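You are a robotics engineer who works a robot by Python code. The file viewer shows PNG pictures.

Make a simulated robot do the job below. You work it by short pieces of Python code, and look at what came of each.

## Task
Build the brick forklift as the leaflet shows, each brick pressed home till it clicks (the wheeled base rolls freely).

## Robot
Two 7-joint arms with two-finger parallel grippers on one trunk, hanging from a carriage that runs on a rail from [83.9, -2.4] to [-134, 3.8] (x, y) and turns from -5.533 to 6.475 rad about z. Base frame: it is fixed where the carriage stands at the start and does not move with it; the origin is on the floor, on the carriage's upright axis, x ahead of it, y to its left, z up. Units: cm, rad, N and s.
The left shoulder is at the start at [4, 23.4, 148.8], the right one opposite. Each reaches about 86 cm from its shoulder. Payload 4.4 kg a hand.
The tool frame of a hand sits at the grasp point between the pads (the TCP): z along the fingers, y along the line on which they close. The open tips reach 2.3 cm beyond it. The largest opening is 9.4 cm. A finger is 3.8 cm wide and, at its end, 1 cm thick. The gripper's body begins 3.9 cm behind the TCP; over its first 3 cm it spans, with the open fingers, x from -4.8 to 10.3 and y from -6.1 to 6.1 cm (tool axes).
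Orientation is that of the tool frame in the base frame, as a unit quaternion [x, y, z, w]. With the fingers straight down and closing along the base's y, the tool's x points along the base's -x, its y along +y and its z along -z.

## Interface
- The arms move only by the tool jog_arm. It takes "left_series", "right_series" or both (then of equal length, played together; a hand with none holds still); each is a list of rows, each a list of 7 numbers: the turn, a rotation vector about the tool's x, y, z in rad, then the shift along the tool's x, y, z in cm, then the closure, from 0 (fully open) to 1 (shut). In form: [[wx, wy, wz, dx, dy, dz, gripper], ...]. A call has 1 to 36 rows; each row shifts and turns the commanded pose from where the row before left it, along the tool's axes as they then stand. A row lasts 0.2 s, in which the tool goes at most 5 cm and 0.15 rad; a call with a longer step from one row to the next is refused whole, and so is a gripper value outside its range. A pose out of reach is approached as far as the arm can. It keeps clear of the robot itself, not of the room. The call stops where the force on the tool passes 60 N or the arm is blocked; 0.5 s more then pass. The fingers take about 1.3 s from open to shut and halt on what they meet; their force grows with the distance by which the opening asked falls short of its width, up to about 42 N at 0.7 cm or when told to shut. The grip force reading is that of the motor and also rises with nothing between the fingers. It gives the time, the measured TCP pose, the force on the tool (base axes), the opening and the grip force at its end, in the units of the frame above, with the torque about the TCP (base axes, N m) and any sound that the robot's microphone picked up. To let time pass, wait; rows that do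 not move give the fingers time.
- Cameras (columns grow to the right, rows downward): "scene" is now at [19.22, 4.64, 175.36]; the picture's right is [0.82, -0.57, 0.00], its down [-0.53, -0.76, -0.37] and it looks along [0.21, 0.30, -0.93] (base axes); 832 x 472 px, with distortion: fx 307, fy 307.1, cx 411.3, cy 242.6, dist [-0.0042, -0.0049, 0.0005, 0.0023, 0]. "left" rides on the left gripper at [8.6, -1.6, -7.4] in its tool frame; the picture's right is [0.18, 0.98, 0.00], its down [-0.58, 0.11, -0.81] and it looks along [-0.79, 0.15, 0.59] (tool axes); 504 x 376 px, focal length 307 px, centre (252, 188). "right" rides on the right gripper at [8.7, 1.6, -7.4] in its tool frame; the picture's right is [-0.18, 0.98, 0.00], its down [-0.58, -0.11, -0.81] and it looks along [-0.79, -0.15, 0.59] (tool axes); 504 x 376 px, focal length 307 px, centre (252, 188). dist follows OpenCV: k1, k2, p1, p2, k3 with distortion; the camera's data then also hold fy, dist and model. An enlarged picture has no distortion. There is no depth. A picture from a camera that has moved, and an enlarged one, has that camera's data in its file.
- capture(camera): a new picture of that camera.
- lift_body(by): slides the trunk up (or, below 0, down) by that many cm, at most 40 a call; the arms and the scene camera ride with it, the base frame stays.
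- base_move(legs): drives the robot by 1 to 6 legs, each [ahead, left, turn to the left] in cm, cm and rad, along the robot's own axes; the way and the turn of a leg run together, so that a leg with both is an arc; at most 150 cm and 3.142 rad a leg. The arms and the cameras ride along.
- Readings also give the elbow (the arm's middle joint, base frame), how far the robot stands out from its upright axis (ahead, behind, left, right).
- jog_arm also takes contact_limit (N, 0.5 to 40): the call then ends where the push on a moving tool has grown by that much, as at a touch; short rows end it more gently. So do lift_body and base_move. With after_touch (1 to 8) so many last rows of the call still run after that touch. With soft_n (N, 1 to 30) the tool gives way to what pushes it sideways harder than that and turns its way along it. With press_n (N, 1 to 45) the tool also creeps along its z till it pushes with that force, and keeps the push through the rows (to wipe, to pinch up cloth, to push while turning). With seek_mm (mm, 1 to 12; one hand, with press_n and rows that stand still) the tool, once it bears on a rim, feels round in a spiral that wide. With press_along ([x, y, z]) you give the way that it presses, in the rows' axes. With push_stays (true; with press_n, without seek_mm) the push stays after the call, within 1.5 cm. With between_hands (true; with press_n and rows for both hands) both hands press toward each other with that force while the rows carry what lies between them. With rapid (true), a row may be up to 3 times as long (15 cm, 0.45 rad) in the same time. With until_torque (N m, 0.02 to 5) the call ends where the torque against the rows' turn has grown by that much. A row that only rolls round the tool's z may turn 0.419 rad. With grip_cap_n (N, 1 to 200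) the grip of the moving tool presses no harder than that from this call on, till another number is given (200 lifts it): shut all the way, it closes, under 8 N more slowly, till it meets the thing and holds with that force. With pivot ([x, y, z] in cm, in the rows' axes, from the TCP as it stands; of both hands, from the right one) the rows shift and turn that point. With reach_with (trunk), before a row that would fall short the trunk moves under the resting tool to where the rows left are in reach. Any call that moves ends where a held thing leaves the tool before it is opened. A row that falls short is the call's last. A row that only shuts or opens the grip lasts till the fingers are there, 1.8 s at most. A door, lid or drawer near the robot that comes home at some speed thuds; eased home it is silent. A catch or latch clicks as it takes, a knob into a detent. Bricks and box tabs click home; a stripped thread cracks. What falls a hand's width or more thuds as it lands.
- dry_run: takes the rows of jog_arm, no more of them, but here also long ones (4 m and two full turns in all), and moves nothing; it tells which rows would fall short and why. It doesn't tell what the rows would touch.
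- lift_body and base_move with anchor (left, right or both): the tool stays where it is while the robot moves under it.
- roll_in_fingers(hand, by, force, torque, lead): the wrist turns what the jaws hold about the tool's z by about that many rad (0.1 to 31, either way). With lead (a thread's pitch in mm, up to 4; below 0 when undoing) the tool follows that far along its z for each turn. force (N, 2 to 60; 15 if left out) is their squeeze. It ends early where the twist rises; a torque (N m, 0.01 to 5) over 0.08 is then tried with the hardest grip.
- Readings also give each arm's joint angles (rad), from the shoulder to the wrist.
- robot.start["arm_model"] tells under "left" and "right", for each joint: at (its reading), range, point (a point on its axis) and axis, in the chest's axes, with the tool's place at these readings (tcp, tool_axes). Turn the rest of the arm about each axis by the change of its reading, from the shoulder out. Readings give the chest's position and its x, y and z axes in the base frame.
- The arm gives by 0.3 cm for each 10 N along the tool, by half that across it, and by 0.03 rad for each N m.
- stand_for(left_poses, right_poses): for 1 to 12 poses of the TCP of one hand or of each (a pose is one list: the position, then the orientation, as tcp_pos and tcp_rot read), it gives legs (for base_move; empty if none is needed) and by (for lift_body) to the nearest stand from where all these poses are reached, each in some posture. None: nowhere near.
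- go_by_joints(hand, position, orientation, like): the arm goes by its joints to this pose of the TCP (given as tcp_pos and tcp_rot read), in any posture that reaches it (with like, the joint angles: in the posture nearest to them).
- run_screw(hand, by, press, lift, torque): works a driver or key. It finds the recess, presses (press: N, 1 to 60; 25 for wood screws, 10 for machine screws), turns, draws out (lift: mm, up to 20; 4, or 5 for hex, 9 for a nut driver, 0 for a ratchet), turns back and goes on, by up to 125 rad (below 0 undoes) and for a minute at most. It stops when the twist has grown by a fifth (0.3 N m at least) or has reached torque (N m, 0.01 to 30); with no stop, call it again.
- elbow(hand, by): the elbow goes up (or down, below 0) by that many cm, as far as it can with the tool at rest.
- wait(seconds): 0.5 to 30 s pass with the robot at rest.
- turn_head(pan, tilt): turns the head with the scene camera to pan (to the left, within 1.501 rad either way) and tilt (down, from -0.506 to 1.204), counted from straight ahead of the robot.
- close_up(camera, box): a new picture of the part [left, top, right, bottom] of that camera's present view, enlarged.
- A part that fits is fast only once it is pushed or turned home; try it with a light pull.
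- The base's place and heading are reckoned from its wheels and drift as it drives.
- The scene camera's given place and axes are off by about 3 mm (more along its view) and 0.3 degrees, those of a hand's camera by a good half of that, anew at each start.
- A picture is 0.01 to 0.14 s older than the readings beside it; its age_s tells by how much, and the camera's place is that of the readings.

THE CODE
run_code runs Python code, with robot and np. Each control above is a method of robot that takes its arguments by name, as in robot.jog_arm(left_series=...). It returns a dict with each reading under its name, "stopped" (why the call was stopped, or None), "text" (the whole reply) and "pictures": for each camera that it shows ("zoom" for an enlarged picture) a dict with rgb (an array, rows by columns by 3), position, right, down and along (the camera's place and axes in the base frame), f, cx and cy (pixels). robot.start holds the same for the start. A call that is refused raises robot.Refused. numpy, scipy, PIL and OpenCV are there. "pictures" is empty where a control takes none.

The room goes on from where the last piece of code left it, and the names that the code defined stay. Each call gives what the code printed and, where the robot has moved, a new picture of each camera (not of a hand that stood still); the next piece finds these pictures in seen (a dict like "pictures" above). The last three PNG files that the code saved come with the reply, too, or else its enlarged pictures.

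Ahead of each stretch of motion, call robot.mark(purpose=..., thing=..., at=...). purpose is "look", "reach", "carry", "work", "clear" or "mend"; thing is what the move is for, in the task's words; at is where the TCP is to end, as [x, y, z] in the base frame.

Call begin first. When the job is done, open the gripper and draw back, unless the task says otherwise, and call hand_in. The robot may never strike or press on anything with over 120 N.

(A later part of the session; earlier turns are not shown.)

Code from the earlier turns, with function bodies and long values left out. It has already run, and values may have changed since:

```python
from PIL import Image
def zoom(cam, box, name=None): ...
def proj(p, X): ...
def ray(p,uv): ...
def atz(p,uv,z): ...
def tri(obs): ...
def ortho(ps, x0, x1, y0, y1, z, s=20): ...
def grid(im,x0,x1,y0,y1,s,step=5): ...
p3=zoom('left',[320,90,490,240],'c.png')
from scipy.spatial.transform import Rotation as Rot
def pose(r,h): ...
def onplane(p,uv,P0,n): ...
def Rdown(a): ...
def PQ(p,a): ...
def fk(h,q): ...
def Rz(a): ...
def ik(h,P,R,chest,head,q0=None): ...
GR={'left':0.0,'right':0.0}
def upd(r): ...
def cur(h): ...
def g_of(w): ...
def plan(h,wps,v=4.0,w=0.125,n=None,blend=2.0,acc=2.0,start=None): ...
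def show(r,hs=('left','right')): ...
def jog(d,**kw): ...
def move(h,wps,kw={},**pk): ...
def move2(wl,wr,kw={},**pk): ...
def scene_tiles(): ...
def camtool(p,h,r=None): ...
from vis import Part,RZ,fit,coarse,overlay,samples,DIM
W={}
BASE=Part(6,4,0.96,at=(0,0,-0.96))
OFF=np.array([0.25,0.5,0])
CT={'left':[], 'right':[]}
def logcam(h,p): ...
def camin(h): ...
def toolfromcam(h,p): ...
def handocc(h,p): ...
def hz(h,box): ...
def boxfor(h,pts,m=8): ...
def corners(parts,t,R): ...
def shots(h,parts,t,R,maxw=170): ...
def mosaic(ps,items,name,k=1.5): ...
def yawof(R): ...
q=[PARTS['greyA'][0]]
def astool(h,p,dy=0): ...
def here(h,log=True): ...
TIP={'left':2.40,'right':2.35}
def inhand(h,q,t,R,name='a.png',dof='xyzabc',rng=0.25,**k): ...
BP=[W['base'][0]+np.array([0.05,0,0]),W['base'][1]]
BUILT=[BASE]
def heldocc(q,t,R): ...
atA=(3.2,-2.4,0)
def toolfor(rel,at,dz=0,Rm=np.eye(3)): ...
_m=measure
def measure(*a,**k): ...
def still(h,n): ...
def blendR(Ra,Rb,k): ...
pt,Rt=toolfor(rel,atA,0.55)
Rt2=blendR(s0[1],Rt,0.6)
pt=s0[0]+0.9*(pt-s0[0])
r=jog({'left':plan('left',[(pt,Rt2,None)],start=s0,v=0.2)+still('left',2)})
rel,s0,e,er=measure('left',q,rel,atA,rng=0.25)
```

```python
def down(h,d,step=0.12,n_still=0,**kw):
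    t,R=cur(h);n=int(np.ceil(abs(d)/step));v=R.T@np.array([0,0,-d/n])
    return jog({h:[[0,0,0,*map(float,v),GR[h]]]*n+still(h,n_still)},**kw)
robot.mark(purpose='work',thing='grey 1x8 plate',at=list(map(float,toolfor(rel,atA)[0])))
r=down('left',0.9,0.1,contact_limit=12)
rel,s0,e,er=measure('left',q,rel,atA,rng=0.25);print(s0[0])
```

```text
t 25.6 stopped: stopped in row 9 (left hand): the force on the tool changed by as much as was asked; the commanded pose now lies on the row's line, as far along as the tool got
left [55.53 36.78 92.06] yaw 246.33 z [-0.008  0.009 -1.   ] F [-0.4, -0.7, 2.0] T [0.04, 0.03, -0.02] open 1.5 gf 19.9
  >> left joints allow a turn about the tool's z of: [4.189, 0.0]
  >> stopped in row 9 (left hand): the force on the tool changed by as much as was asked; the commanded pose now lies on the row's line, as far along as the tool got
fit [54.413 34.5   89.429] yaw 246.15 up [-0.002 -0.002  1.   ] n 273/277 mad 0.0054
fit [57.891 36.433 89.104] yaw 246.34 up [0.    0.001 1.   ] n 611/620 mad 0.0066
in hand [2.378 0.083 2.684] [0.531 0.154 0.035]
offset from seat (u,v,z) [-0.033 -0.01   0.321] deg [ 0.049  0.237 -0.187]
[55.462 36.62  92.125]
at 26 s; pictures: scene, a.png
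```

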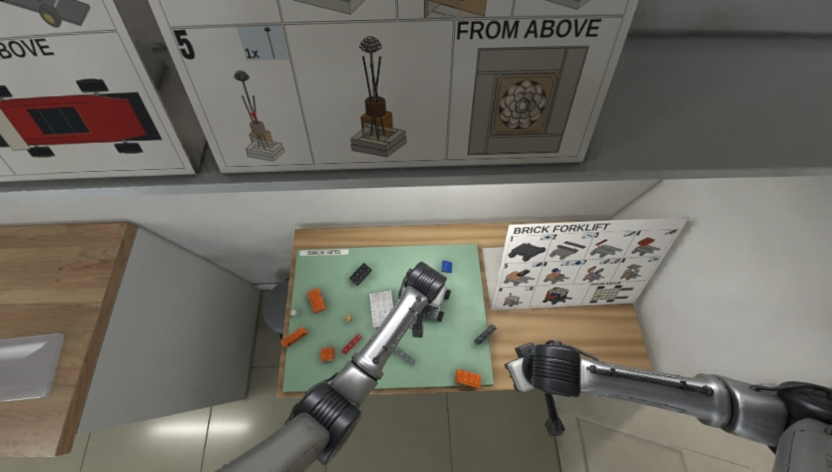

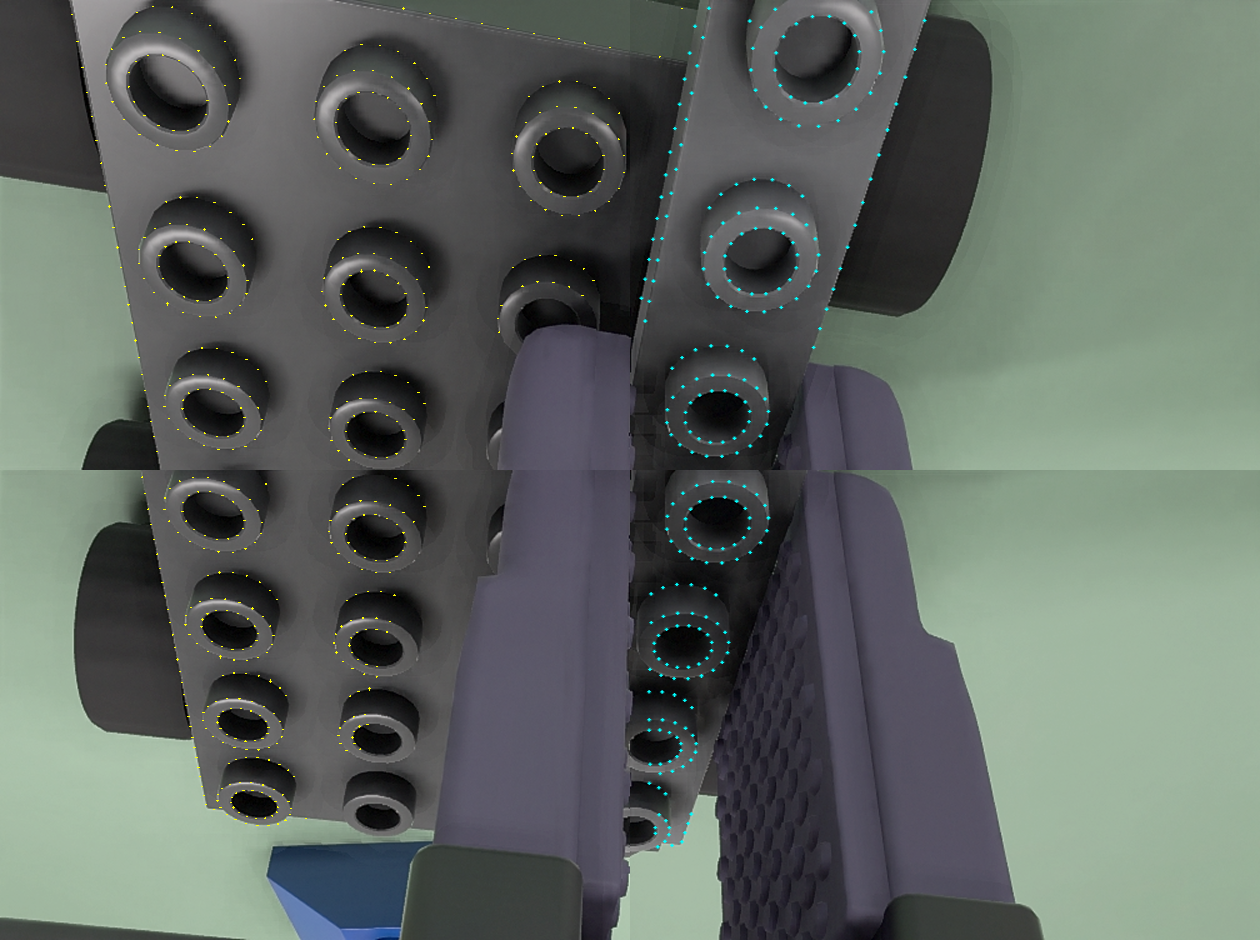

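```python
r=down('left',1.3,0.13,contact_limit=28,grip_cap_n=30)
rel,s0,e,er=measure('left',q,rel,atA,rng=0.25);print(s0[0])
```

```text
t 28.4 stopped: stopped in row 10 (left hand): the force on the tool changed by as much as was asked; the commanded pose now lies on the row's line, as far along as the tool got
left [55.55 36.96 92.19] yaw 246.33 z [ 0.002  0.004 -1.   ] F [-0.8, 0.0, 1.1] T [-0.01, -0.05, 0.01] open 1.49 gf 24.6
  >> left joints allow a turn about the tool's z of: [4.189, 0.0]
  >> stopped in row 10 (left hand): the force on the tool changed by as much as was asked; the commanded pose now lies on the row's line, as far along as the tool got
fit [54.579 34.78  89.492] yaw 246.23 up [-0.012  0.002  1.   ] n 273/275 mad 0.0050
fit [58.051 36.72  89.181] yaw 246.41 up [ 0.002 -0.     1.   ] n 606/620 mad 0.0059
in hand [2.381 0.077 2.682] [0.588 0.14  0.047]
offset from seat (u,v,z) [-0.033 -0.006  0.302] deg [ 0.793  0.212 -0.175]
[55.598 36.918 92.186]
at 29 s; pictures: scene, a.png
```

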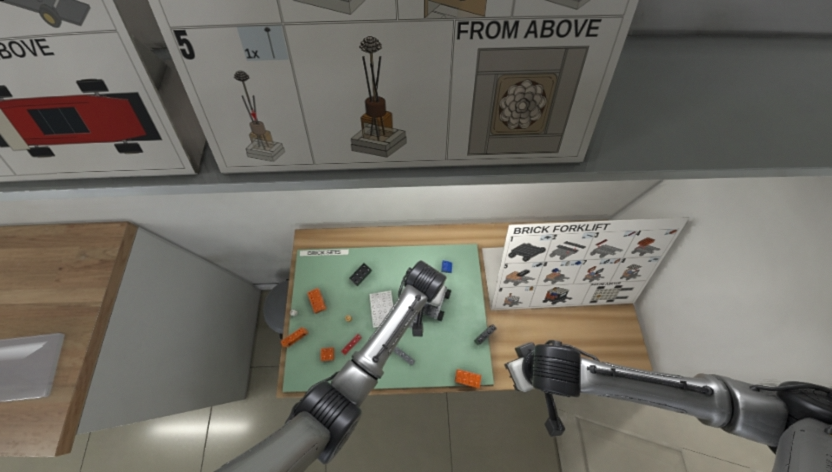

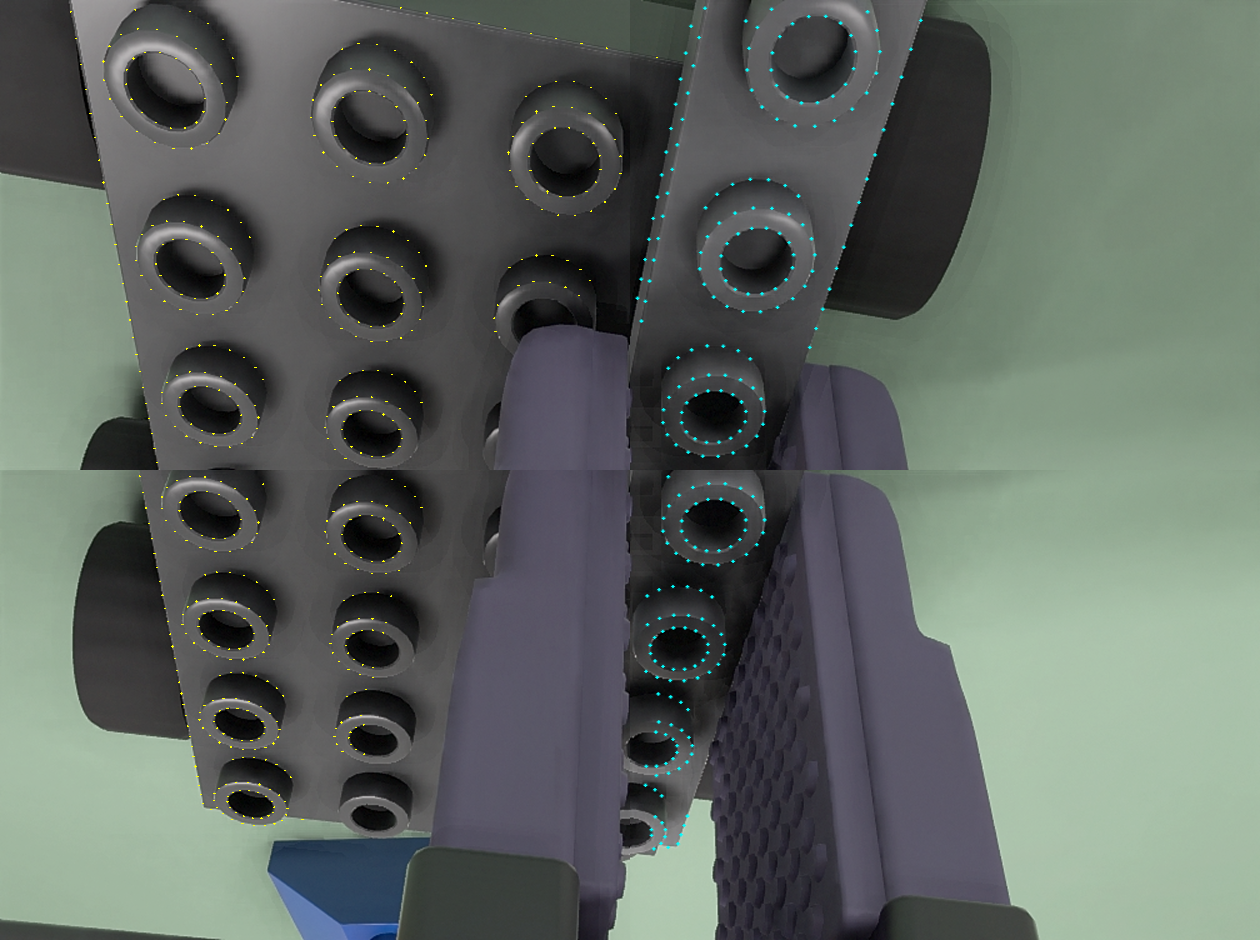

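```python
def vrow(h,dz,g=None,n=1,dxy=(0,0)):
    t,R=cur(h);v=R.T@np.array([dxy[0]/n,dxy[1]/n,dz/n]);return [[0,0,0,*map(float,v),GR[h] if g is None else g]]*n
def grow(g): return [[0,0,0,0,0,0,float(g)]]
g1=g_of(2.5)
r=jog({'left':grow(g1)+vrow('left',1.3,g1,2)+grow(1.0)},grip_cap_n=15)
GA=Part(8,1,0.64,at=atA)
def look(h,groups,name='a.png',rng=0.25,dof='xyzabc'):
    """groups: extra parts (given at their seat in the model frame), each fitted on its own"""
    tt,Rt=here(h)
    b=boxfor(h,corners(BUILT+groups,*BP));w=b[2]-b[0];hh=b[3]-b[1]
    nx=max(1,int(np.ceil(w/170)));ny=max(1,int(np.ceil(hh/127)))
    ps=[hz(h,[int(b[0]+w*i/nx),int(b[1]+hh*j/ny),int(b[0]+w*(i+1)/nx),int(b[1]+hh*(j+1)/ny)]) for j in range(ny) for i in range(nx)]
    oc=[o for g in groups for o in heldocc([g.moved(g.at+(0,0,0.15))],*BP)]
    tb,Rb=coarse(BUILT,BP[0],RZ(yawof(BP[1])),ps,oc,rng=rng,yaws=(-1.5,0,1.5),kinds=(0,1,2,3),dzs=(-.12,0,.12));tb,Rb,_=fit(BUILT,tb,Rb,ps,'xyzabc',oc,kinds=(0,1,2,3))
    BP[0],BP[1]=tb,Rb;items=[(BUILT,tb,Rb)];out=[]
    ob=[(tb,Rb,lo,hi) for x in BUILT for lo,hi in x.boxes()]
    ob=[(a,b,lo+0.03,hi-0.03) for a,b,lo,hi in ob]
    for g in groups:
        g0=[g.moved((0,0,0))];t0=tb+Rb@g.at
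        a,c=coarse(g0,t0,Rb,ps,ob,rng=0.08,step=0.04,dzs=(0,.08,.16,.24,.32,.4));a,c,_=fit(g0,a,c,ps,dof if g.kind!='round' else 'xyz',ob)
        e=Rb.T@(a-tb)-g.at;er=np.degrees(Rot.from_matrix(Rb.T@c).as_rotvec());print('  offset from seat',e,'deg',er);items.append((g0,a,c));out.append((e,er))
    if name:
        ims=[]
        for p in ps:
            im=overlay(p,items[1:],None,1.25,ob) if groups else overlay(p,[],None,1.25);im2=overlay(p,items[:1],None,1.25,oc)
            m=(im2.astype(int)-overlay(p,[],None,1.25))[...,1]>25;im[m]=(255,255,0);ims.append(im)
        Image.fromarray(np.vstack([np.hstack(ims[j*nx:(j+1)*nx]) for j in range(ny)])).save(name)
    print('tip in model frame',Rb.T@(tt+Rt@np.array([TX[h],TY[h],TIP[h]])-tb))
    return (tt,Rt),out
TX={'left':-0.03,'right':0};TY={'left':0.08,'right':0};TIP['left']=2.45
s0,_=look('left',[GA])
```

```text
t 31.6 stopped: None
left [55.62 36.85 93.48] yaw 246.33 z [ 0.002  0.004 -1.   ] F [-0.3, 0.7, 0.3] T [-0.01, -0.02, -0.03] open 0.0 gf 30.2
  >> left joints allow a turn about the tool's z of: [4.189, 0.0]
fit [58.059 36.81  89.147] yaw 246.42 up [0.    0.002 1.   ] n 740/765 mad 0.0064
fit [54.582 34.872 89.465] yaw 246.27 up [-0.013 -0.003  1.   ] n 117/118 mad 0.0036
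  offset from seat [-0.032 -0.011  0.314] deg [ 0.6    0.564 -0.148]
tip in model frame [ 0.799 -2.403  1.911]
at 32 s; pictures: scene, left, a.png
```

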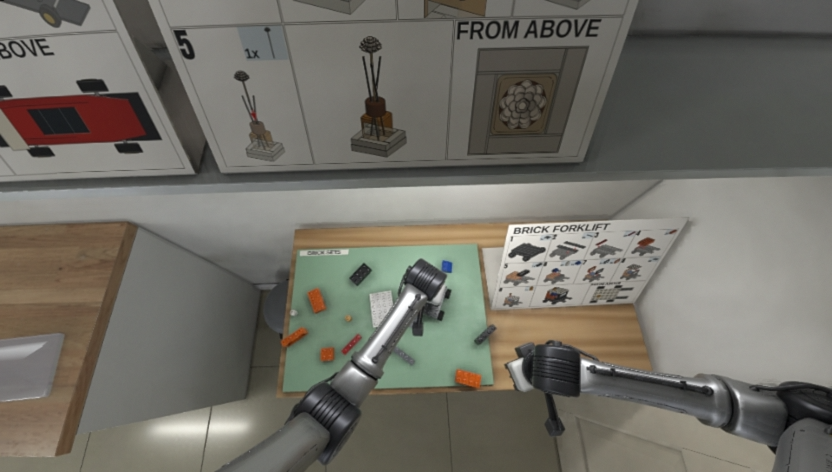

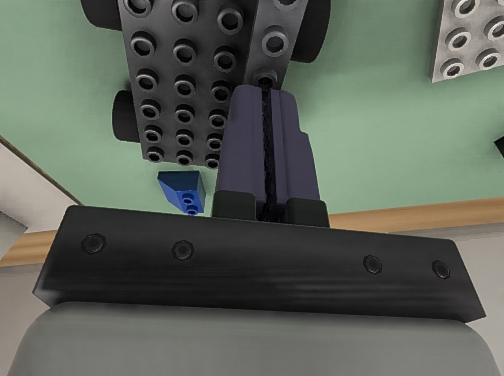

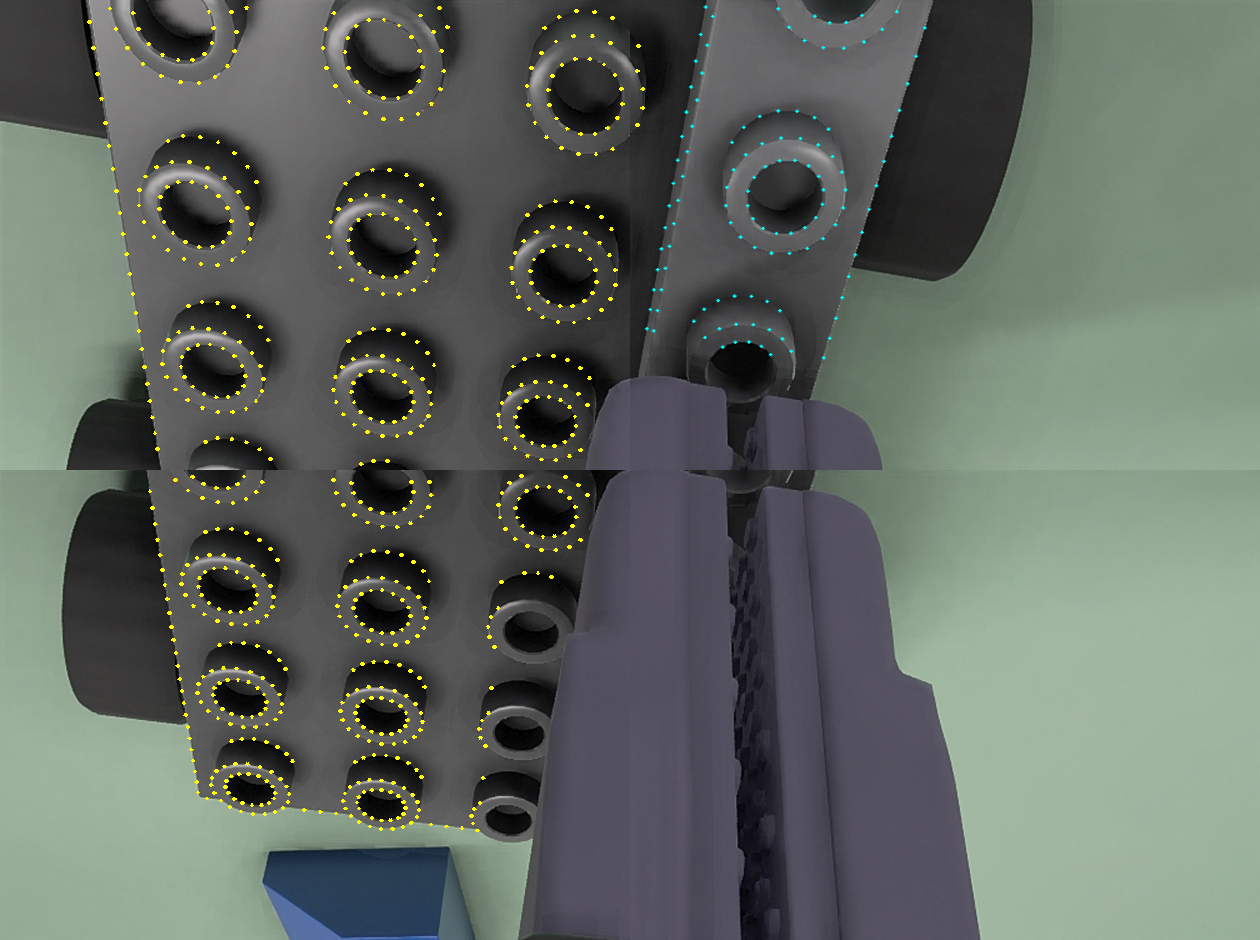

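```python
r=down('left',2.0,0.17,contact_limit=35)
s0,_=look('left',[GA])
```

```text
t 34.4 stopped: None
left [55.83 37.37 92.79] yaw 246.33 z [ 0.005  0.003 -1.   ] F [-0.6, -0.2, 32.0] T [-0.39, 0.2, 0.05] open 0.0 gf 30.2
  >> left joints allow a turn about the tool's z of: [4.189, -0.175]
  >> heard: click
fit [58.248 37.025 89.191] yaw 246.57 up [-0.002  0.001  1.   ] n 635/819 mad 0.0131
fit [54.831 35.243 89.154] yaw 246.30 up [-0.001 -0.015  1.   ] n 98/98 mad 0.0034
  offset from seat [-0.207 -0.027 -0.031] deg [-0.403  0.792 -0.27 ]
tip in model frame [ 0.588 -2.426  1.207]
at 35 s; pictures: scene, left, a.png
```

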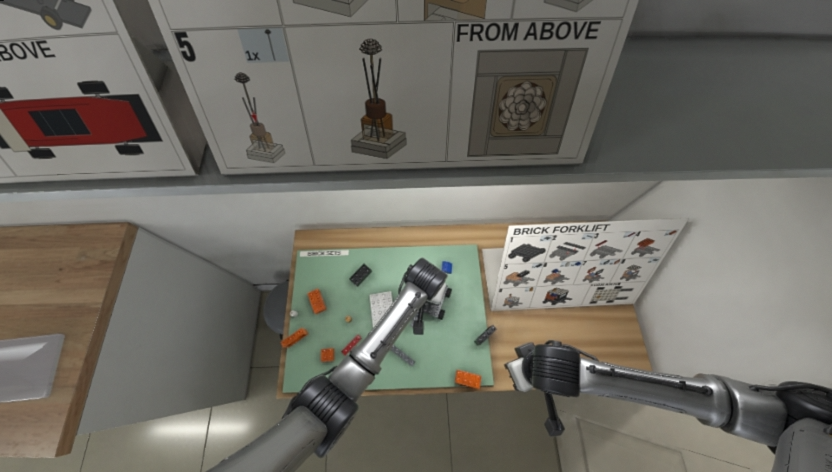

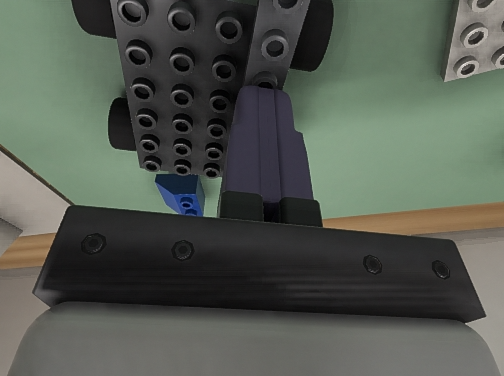

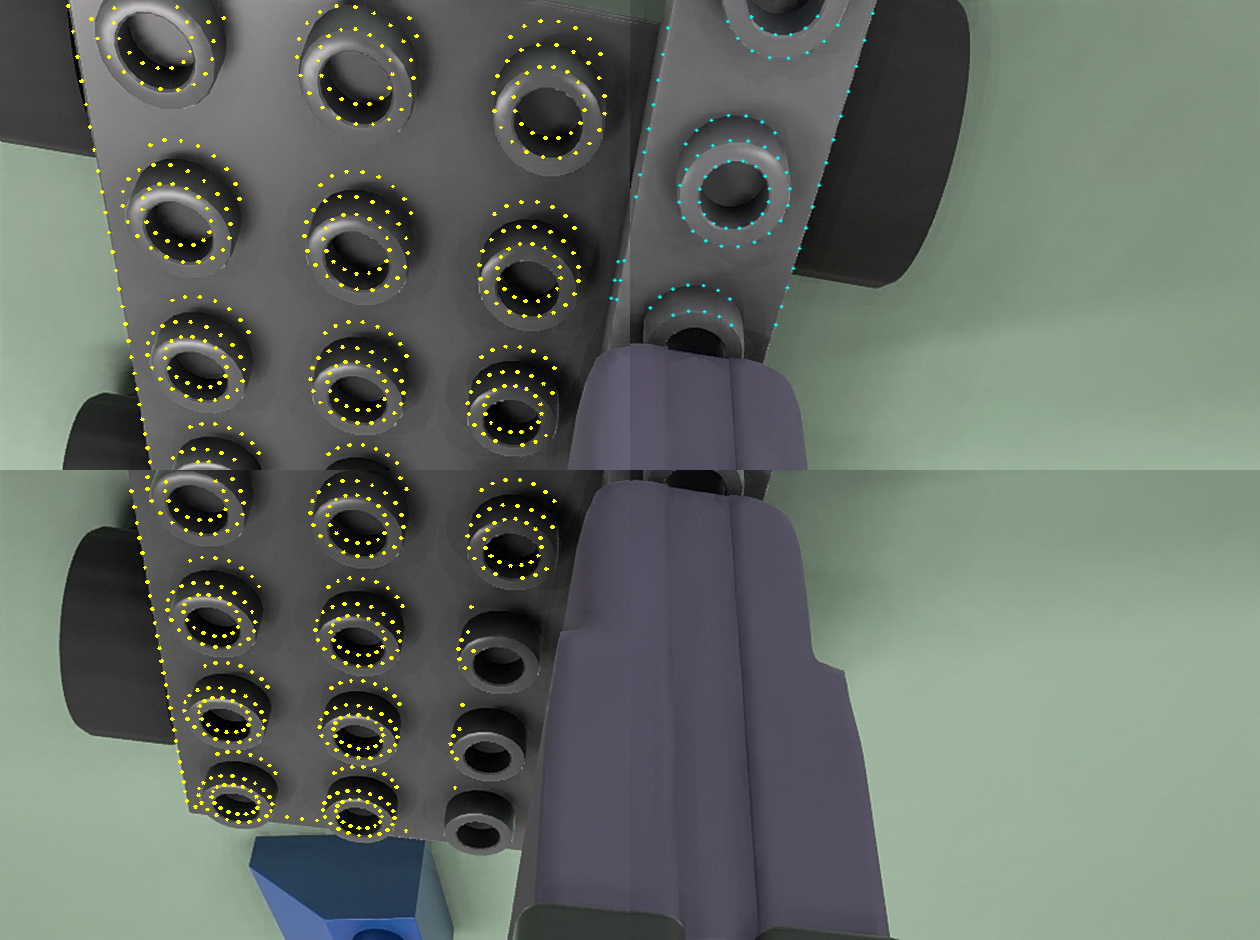

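```python
s0,_=look('left',[GA],name=None,rng=0.5)
BUILT=[BASE,GA];TIP['left']=2.53
def both(rl,rr,**kw):
    n=max(len(rl),len(rr))
    rl=rl+[[0,0,0,0,0,0,rl[-1][6] if rl else GR['left']]]*(n-len(rl));rr=rr+[[0,0,0,0,0,0,rr[-1][6] if rr else GR['right']]]*(n-len(rr))
    return jog({'left':rl,'right':rr},**kw)
def settle(rows,n=2): return rows+[[0,0,0,0,0,0,rows[-1][6]]]*n
tB,RB=W['greyB'][0]+OFF+(0,0,0.05),RZ(yawof(W['greyB'][1])+0.2)
gB=tB+RB@np.array([-2.4,0,0]);gB[2]=85.9+2.4+0.2
robot.mark(purpose='clear',thing='grey 1x8 plate',at=[float(x) for x in s0[0]+(0,0,3)])
sl=here('left',False)
r=jog({'left':plan('left',[(sl[0]+(0,0,3.5),sl[1],None)],start=sl,v=1.5,acc=1)})
robot.mark(purpose='reach',thing='second grey 1x8 plate',at=list(map(float,gB)))
sl=here('left');sr=here('right')
rl=plan('left',[((26,29,98),Rdown(150),g_of(7.6))],start=sl)
rr=[[0,0,0,0,0,0,GR['right']]]*3+settle(plan('right',[(gB+(3,-1,6),Rdown(yawof(RB)-3),g_of(3.0)),(gB+(0,0,2.6),Rdown(yawof(RB)),None)],start=sr,acc=3))
r=both(rl,rr)
here('left');s0=here('right')
ps=shots('right',q,tB,RB);a,b=coarse(q,tB,RB,ps,rng=0.4,dzs=(-.15,0,.15));a,b,_=fit(q,a,b,ps,'xyzc');mosaic(ps,[(q,a,b)],'a.png');tB,RB=a,b
print(s0[0],camin('right')[0])
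```

```text
fit [58.305 37.172 89.213] yaw 246.51 up [0.001 0.002 1.   ] n 767/786 mad 0.0057
fit [54.832 35.238 89.159] yaw 246.36 up [-0.004 -0.012  1.   ] n 98/98 mad 0.0033
  offset from seat [-0.043 -0.015 -0.059] deg [-0.088  0.811 -0.146]
tip in model frame [ 0.752 -2.422  1.176]
t 35.8 stopped: None
left [55.54 37.11 94.88] yaw 246.33 z [ 0.002  0.004 -1.   ] F [0.6, 0.6, 0.1] T [-0.01, 0.01, 0.02] open 0.0 gf 29.8
  >> left joints allow a turn about the tool's z of: [4.189, -0.175]
t 39.9 stopped: None
left [26.18 29.09 97.79] yaw 149.87 z [-0.001 -0.004 -1.   ] F [0.3, 0.5, -0.1] T [0.0, 0.02, 0.01] open 7.58 gf 0.1
right [45.59 25.67 91.05] yaw 320.99 z [ 0.003  0.003 -1.   ] F [0.7, 0.2, 0.4] T [-0.02, 0.03, 0.0] open 3.03 gf 0.0
  >> left joints allow a turn about the tool's z of: [2.793, -3.84]
  >> right joints allow a turn about the tool's z of: [3.142, -4.189]
fit [46.994 23.974 85.978] yaw 320.77 up [0. 0. 1.] n 416/428 mad 0.0067
[45.458 25.653 90.963] [ 8.705  1.639 -7.473]
at 40 s; pictures: scene, right, left, a.png
```

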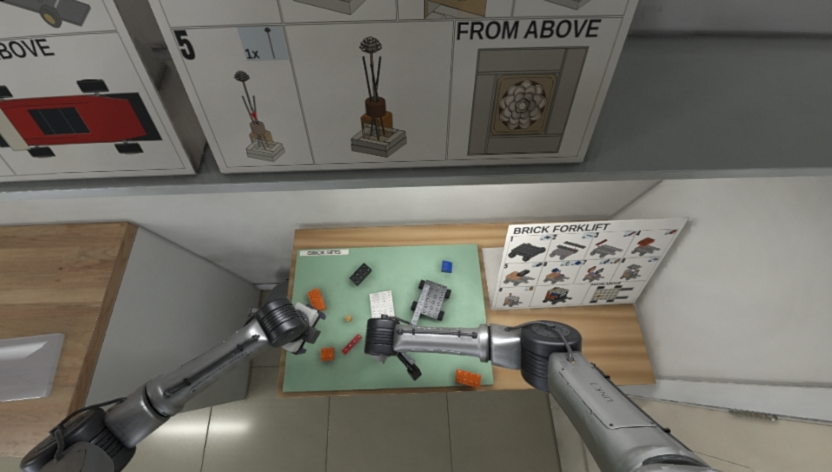

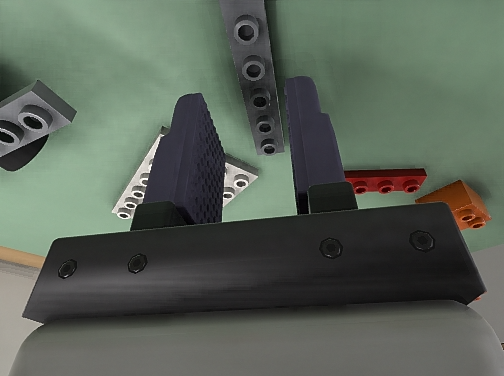

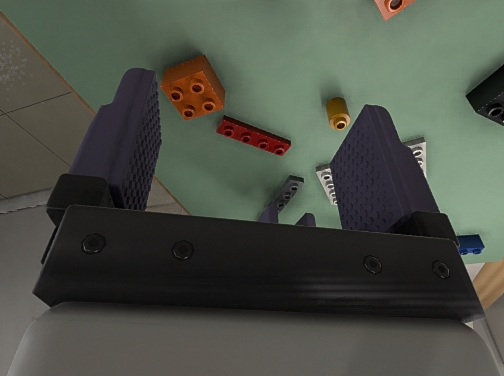

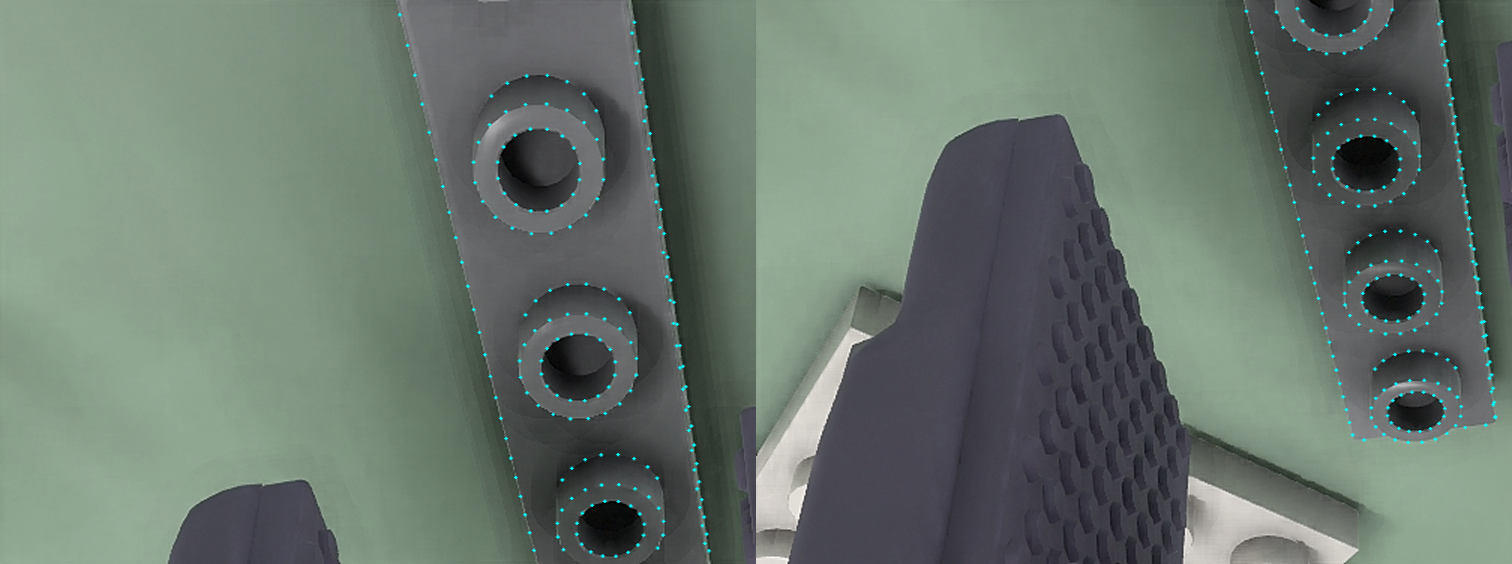

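```python
CAMF={h:camin(h) for h in CT}
def camin(h): return CAMF[h]
print({h:(len(CT[h]),CAMF[h][0],np.std([a for a,b in CT[h]],0)) for h in CT})
print(tri([(astool('left',p3,-4.7),(200,43)),(astool('left',seen['left'],-3.79),(366.5,104.5))]))
zl=hz('left',[330,90,414,153]);zr=hz('right',[165,80,249,143]);zr2=hz('right',[265,60,349,123]);zl2=hz('left',[100,55,184,118])
Image.fromarray(np.vstack([np.hstack([zl2['rgb'],zl['rgb']]),np.hstack([zr['rgb'],zr2['rgb']])])).save('a.png')
```

```text
{'left': (16, array([ 8.559, -1.724, -7.391]), array([0.09 , 0.104, 0.068])), 'right': (4, array([ 8.705,  1.639, -7.473]), array([0.068, 0.065, 0.062]))}
(array([-0.388,  2.165,  5.421]), [array([-0.,  0.]), array([-0.,  0.])])
at 40 s; pictures: a.png
```

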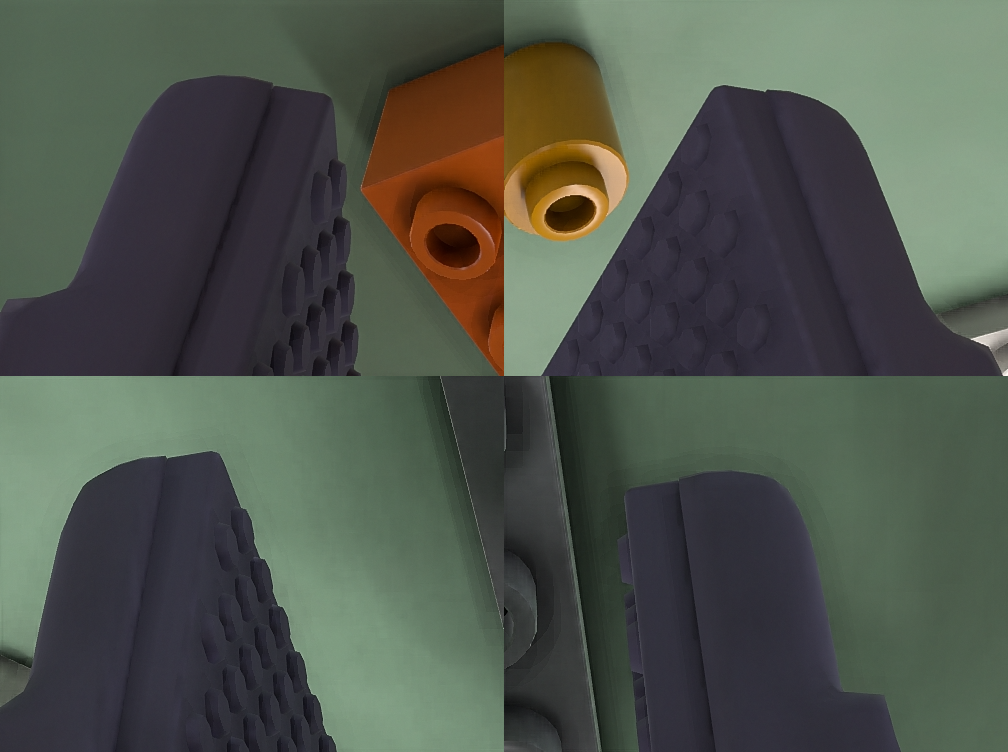

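```python
def tips(h,pa,ua,pb,ub,w,d):
    return tri([(astool(h,pa,w/2+d),ua),(astool(h,pb,-w/2-d),ub)])
print('ref',tri([(astool('left',p3,-4.7),(200,43)),(astool('left',zl,-3.79),(720-504,87))]))
for d in (0.1,0.15):
    print('corner',d,tips('left',zl2,(331,97),zl,(720-504,87),7.58,d),tips('right',zr,(217,453-376),zr2,(626-504,490-376),3.03,d))
for d in (0.3,0.35,0.4,0.45):
    print(d,tips('left',zl2,(272,83),zl,(766-504,91),7.58,d),tips('right',zr,(166,457-376),zr2,(679-504,479-376),3.03,d))
```

```text
ref (array([-0.135,  1.919,  5.052]), [array([-0.1,  0.2]), array([ 0. , -0.3])])
corner 0.1 (array([1.944, 0.035, 2.061]), [array([ 0.1, -1.2]), array([-0.3,  1.2])]) (array([ 1.85 , -0.015,  2.428]), [array([-0.1, -0.8]), array([0.1, 0.4])])
corner 0.15 (array([1.859, 0.058, 2.182]), [array([ 0.1, -1.2]), array([-0.3,  1.2])]) (array([ 1.638, -0.066,  2.735]), [array([-0.1, -0.8]), array([0.1, 0.4])])
0.3 (array([ 2.15 , -0.023,  1.804]), [array([ 0.1, -0.8]), array([-0.3,  0.8])]) (array([2.332, 0.093, 1.765]), [array([0.1, 0.1]), array([-0. , -0.6])])
0.35 (array([ 2.072, -0.003,  1.917]), [array([ 0.1, -0.8]), array([-0.3,  0.8])]) (array([2.156, 0.05 , 2.02 ]), [array([0.1, 0.1]), array([-0. , -0.6])])
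0.4 (array([1.994, 0.018, 2.029]), [array([ 0.1, -0.8]), array([-0.3,  0.8])]) (array([1.981, 0.008, 2.274]), [array([0.1, 0.1]), array([-0. , -0.6])])
0.45 (array([1.915, 0.039, 2.141]), [array([ 0.1, -0.8]), array([-0.3,  0.8])]) (array([ 1.805, -0.035,  2.529]), [array([0.1, 0.1]), array([-0. , -0.6])])
at 40 s; pictures: none, as the robot has not moved
```

```python
TIP['right']=2.44
def grasp(h,gp,Rg,cap,s0=None,limit=4):
    s0=s0 or here(h)
    r=jog({h:settle(plan(h,[(gp,Rg,None)],start=s0,v=1.0),1)},contact_limit=limit)
    if r['stopped']: print('STOPPED on the way down');return False
    r=jog({h:grow(1.0)+[[0,0,0,0,0,0,1.0]]},grip_cap_n=cap);return True
g=tB+RB@np.array([-2.4,0,0]);g[2]=tB[2]+TIP['right']+0.2
ok=grasp('right',g,Rdown(yawof(RB)),22,s0)
rel,_=inhand('right',q,tB,RB,name='b.png')
atB=(3.2,2.4,0)
# base seen by the scene camera
def scene_base(built=None,name=None,rng=0.7):
    built=built or BUILT
    sc=robot.capture(camera='scene')['pictures']['scene'];uv=proj(sc,corners(built,BP[0]-SOFF,BP[1]));lo=uv.min(0)-4;hi=uv.max(0)+4
    p=zoom('scene',[int(lo[0]),int(lo[1]),int(hi[0]),int(hi[1])]);t0=BP[0]-SOFF;t0[2]=ZD-SOFF[2]
    a,b=coarse(built,t0,RZ(yawof(BP[1])),[p],rng=rng,yaws=(-2,-1,0,1,2),kinds=(0,1,3));a,b,_=fit(built,a,b,[p],'xyc',kinds=(0,1,3))
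    if name: overlay(p,[(built,a,b)],name,1.5)
    return a+SOFF,b
ZD=89.16;SOFF=np.array([0.1,0.55,0])
print(scene_base(name='c.png')[0],BP[0])
```

```text
t 41.4 stopped: None
right [45.28 25.36 88.82] yaw 320.99 z [ 0.003  0.003 -1.   ] F [-0.4, -0.8, -0.2] T [0.01, -0.01, 0.01] open 3.03 gf 0.0
  >> right joints allow a turn about the tool's z of: [3.142, -4.189]
t 42.8 stopped: None
right [45.11 25.46 88.8 ] yaw 320.99 z [-0.005  0.004 -1.   ] F [0.7, 0.4, 0.9] T [0.03, -0.01, 0.02] open 1.49 gf 18.8
  >> right joints allow a turn about the tool's z of: [3.142, -4.189]
fit [46.926 24.008 85.971] yaw 320.92 up [ 0.003 -0.002  1.   ] n 268/281 mad 0.0047
in hand [ 2.281 -0.016  2.708] [ 0.062  0.101 -0.008]
fit [57.994 36.069 89.16 ] yaw 246.46 up [0. 0. 1.] n 1082/1220 mad 0.0213
[58.094 36.619 89.16 ] [58.305 37.172 89.213]
at 43 s; pictures: scene, right, b.png, c.png
```

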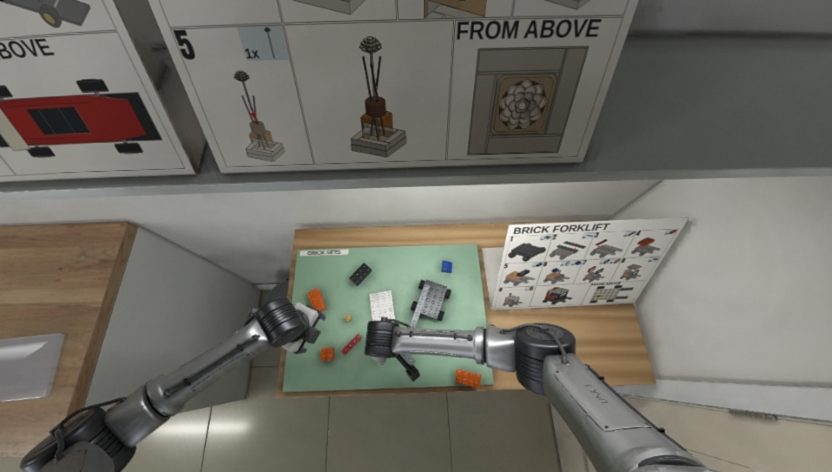

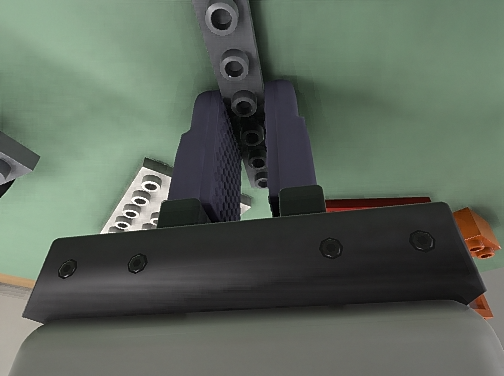

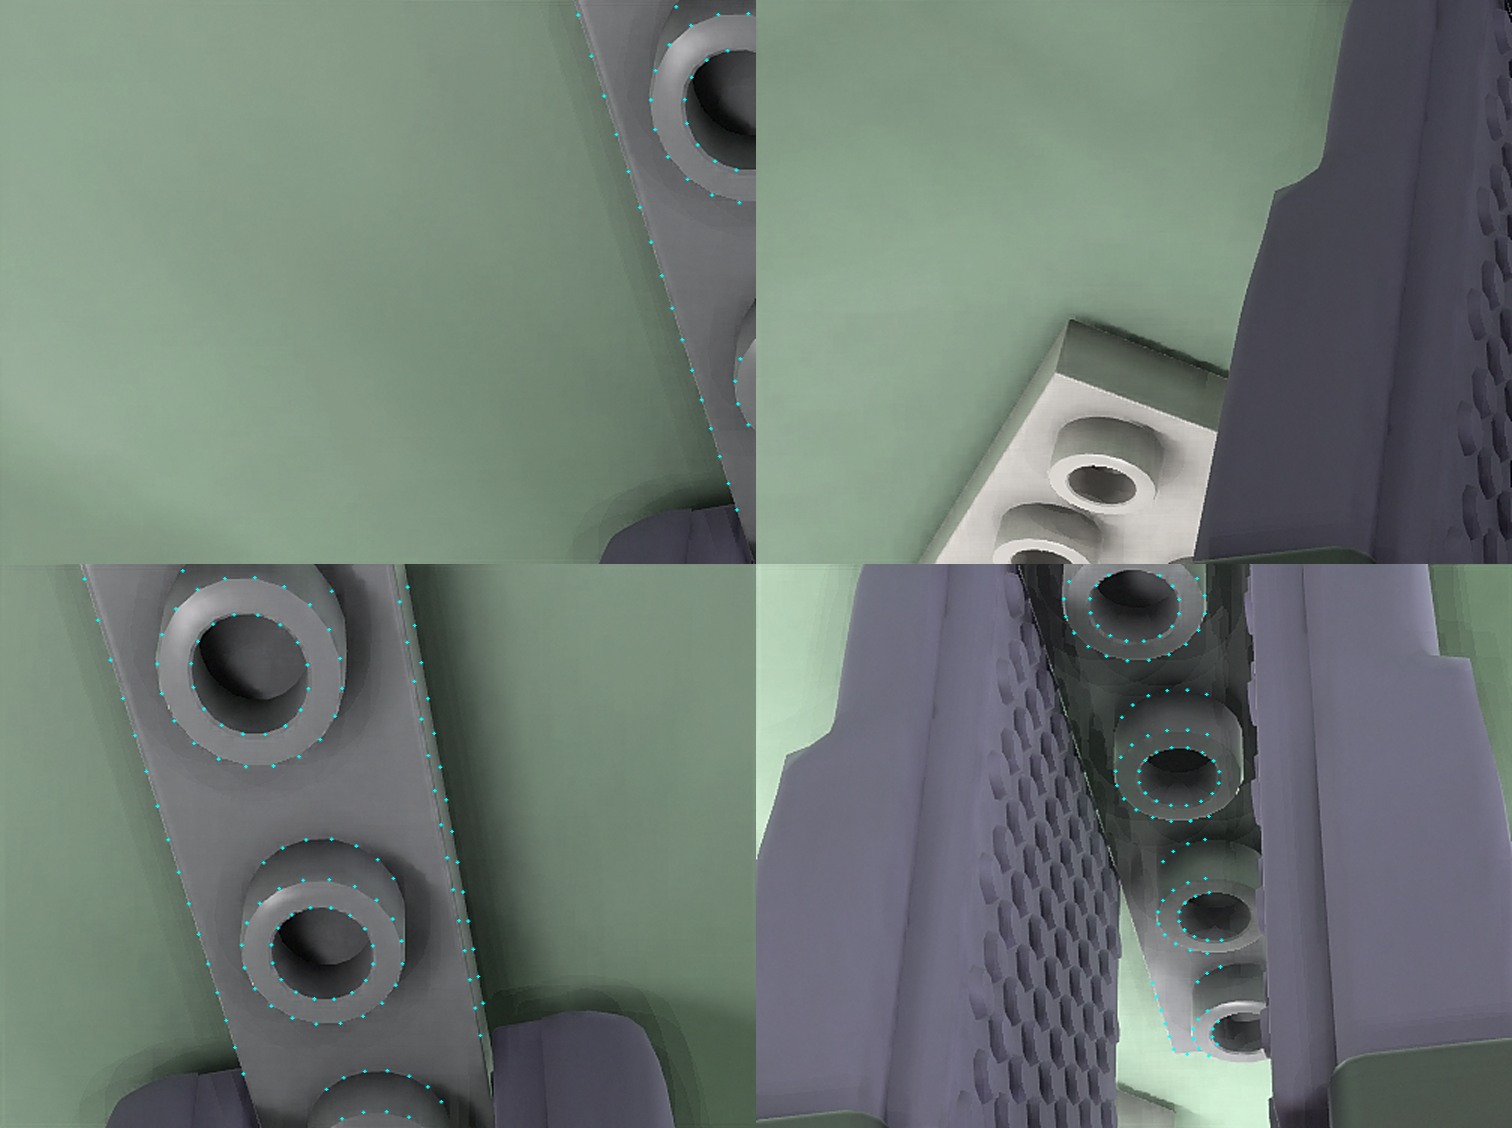

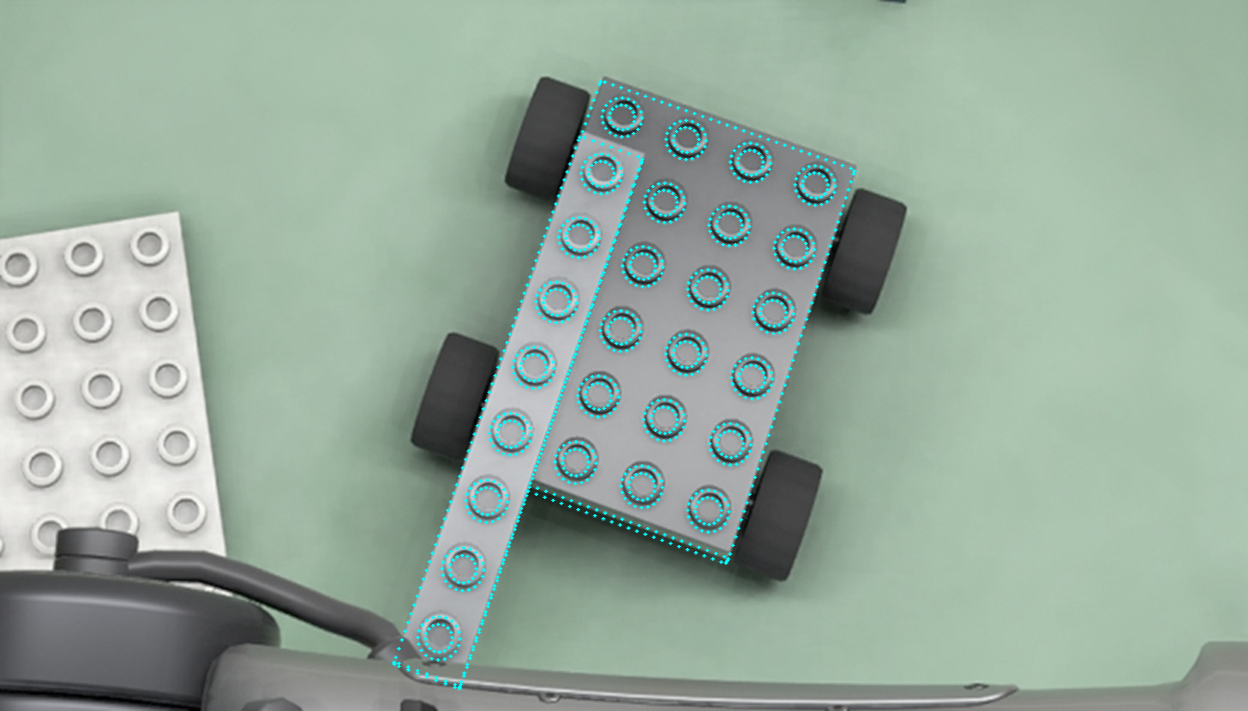

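```python
tb,Rb=scene_base();BP[0],BP[1]=tb+(-0.1,-0.15,0.05),Rb
def carry(h,rel,at,lift,dz=0.9,Rm=np.eye(3),thing='',over=2.2,mid=None):
    s0=here(h);pt,Rt=toolfor(rel,at,dz,Rm)
    robot.mark(purpose='carry',thing=thing,at=list(map(float,toolfor(rel,at,0,Rm)[0])))
    d=(s0[0]-pt)*(1,1,0);d/=np.linalg.norm(d)
    wps=[(s0[0]+(0,0,lift),s0[1],None)]+(mid or [])+[(pt+0.8*d+(0,0,over),Rt,None)]
    rows=plan(h,wps+[(pt+(0,0,0.5),Rt,None)],start=s0,acc=2.5)
    rows+=plan(h,[(pt,Rt,None)],start=(pt+(0,0,0.5),Rt),n=2)
    return jog({h:settle(rows,3)})
r=carry('right',rel,atB,6.0,thing='second grey 1x8 plate')
rel,s0,e,er=measure('right',q,rel,atB,rng=0.5)
```

```text
fit [57.993 36.065 89.16 ] yaw 246.45 up [0. 0. 1.] n 1076/1220 mad 0.0219
t 46.9 stopped: None
right [59.79 34.68 92.94] yaw 246.74 z [ 0.004  0.001 -1.   ] F [-0.1, -0.5, 0.3] T [0.01, -0.03, -0.02] open 1.49 gf 19.0
  >> right joints allow a turn about the tool's z of: [2.269, -5.236]
fit [58.837 32.412 90.297] yaw 246.66 up [ 0.003 -0.     1.   ] n 276/286 mad 0.0047
fit [57.934 36.405 89.32 ] yaw 246.21 up [-0.004  0.004  1.   ] n 668/673 mad 0.0058
in hand [ 2.292 -0.009  2.693] [-0.253  0.147 -0.008]
offset from seat (u,v,z) [0.092 0.043 0.955] deg [-0.48   0.083  0.455]
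at 47 s; pictures: scene, right, a.png
```

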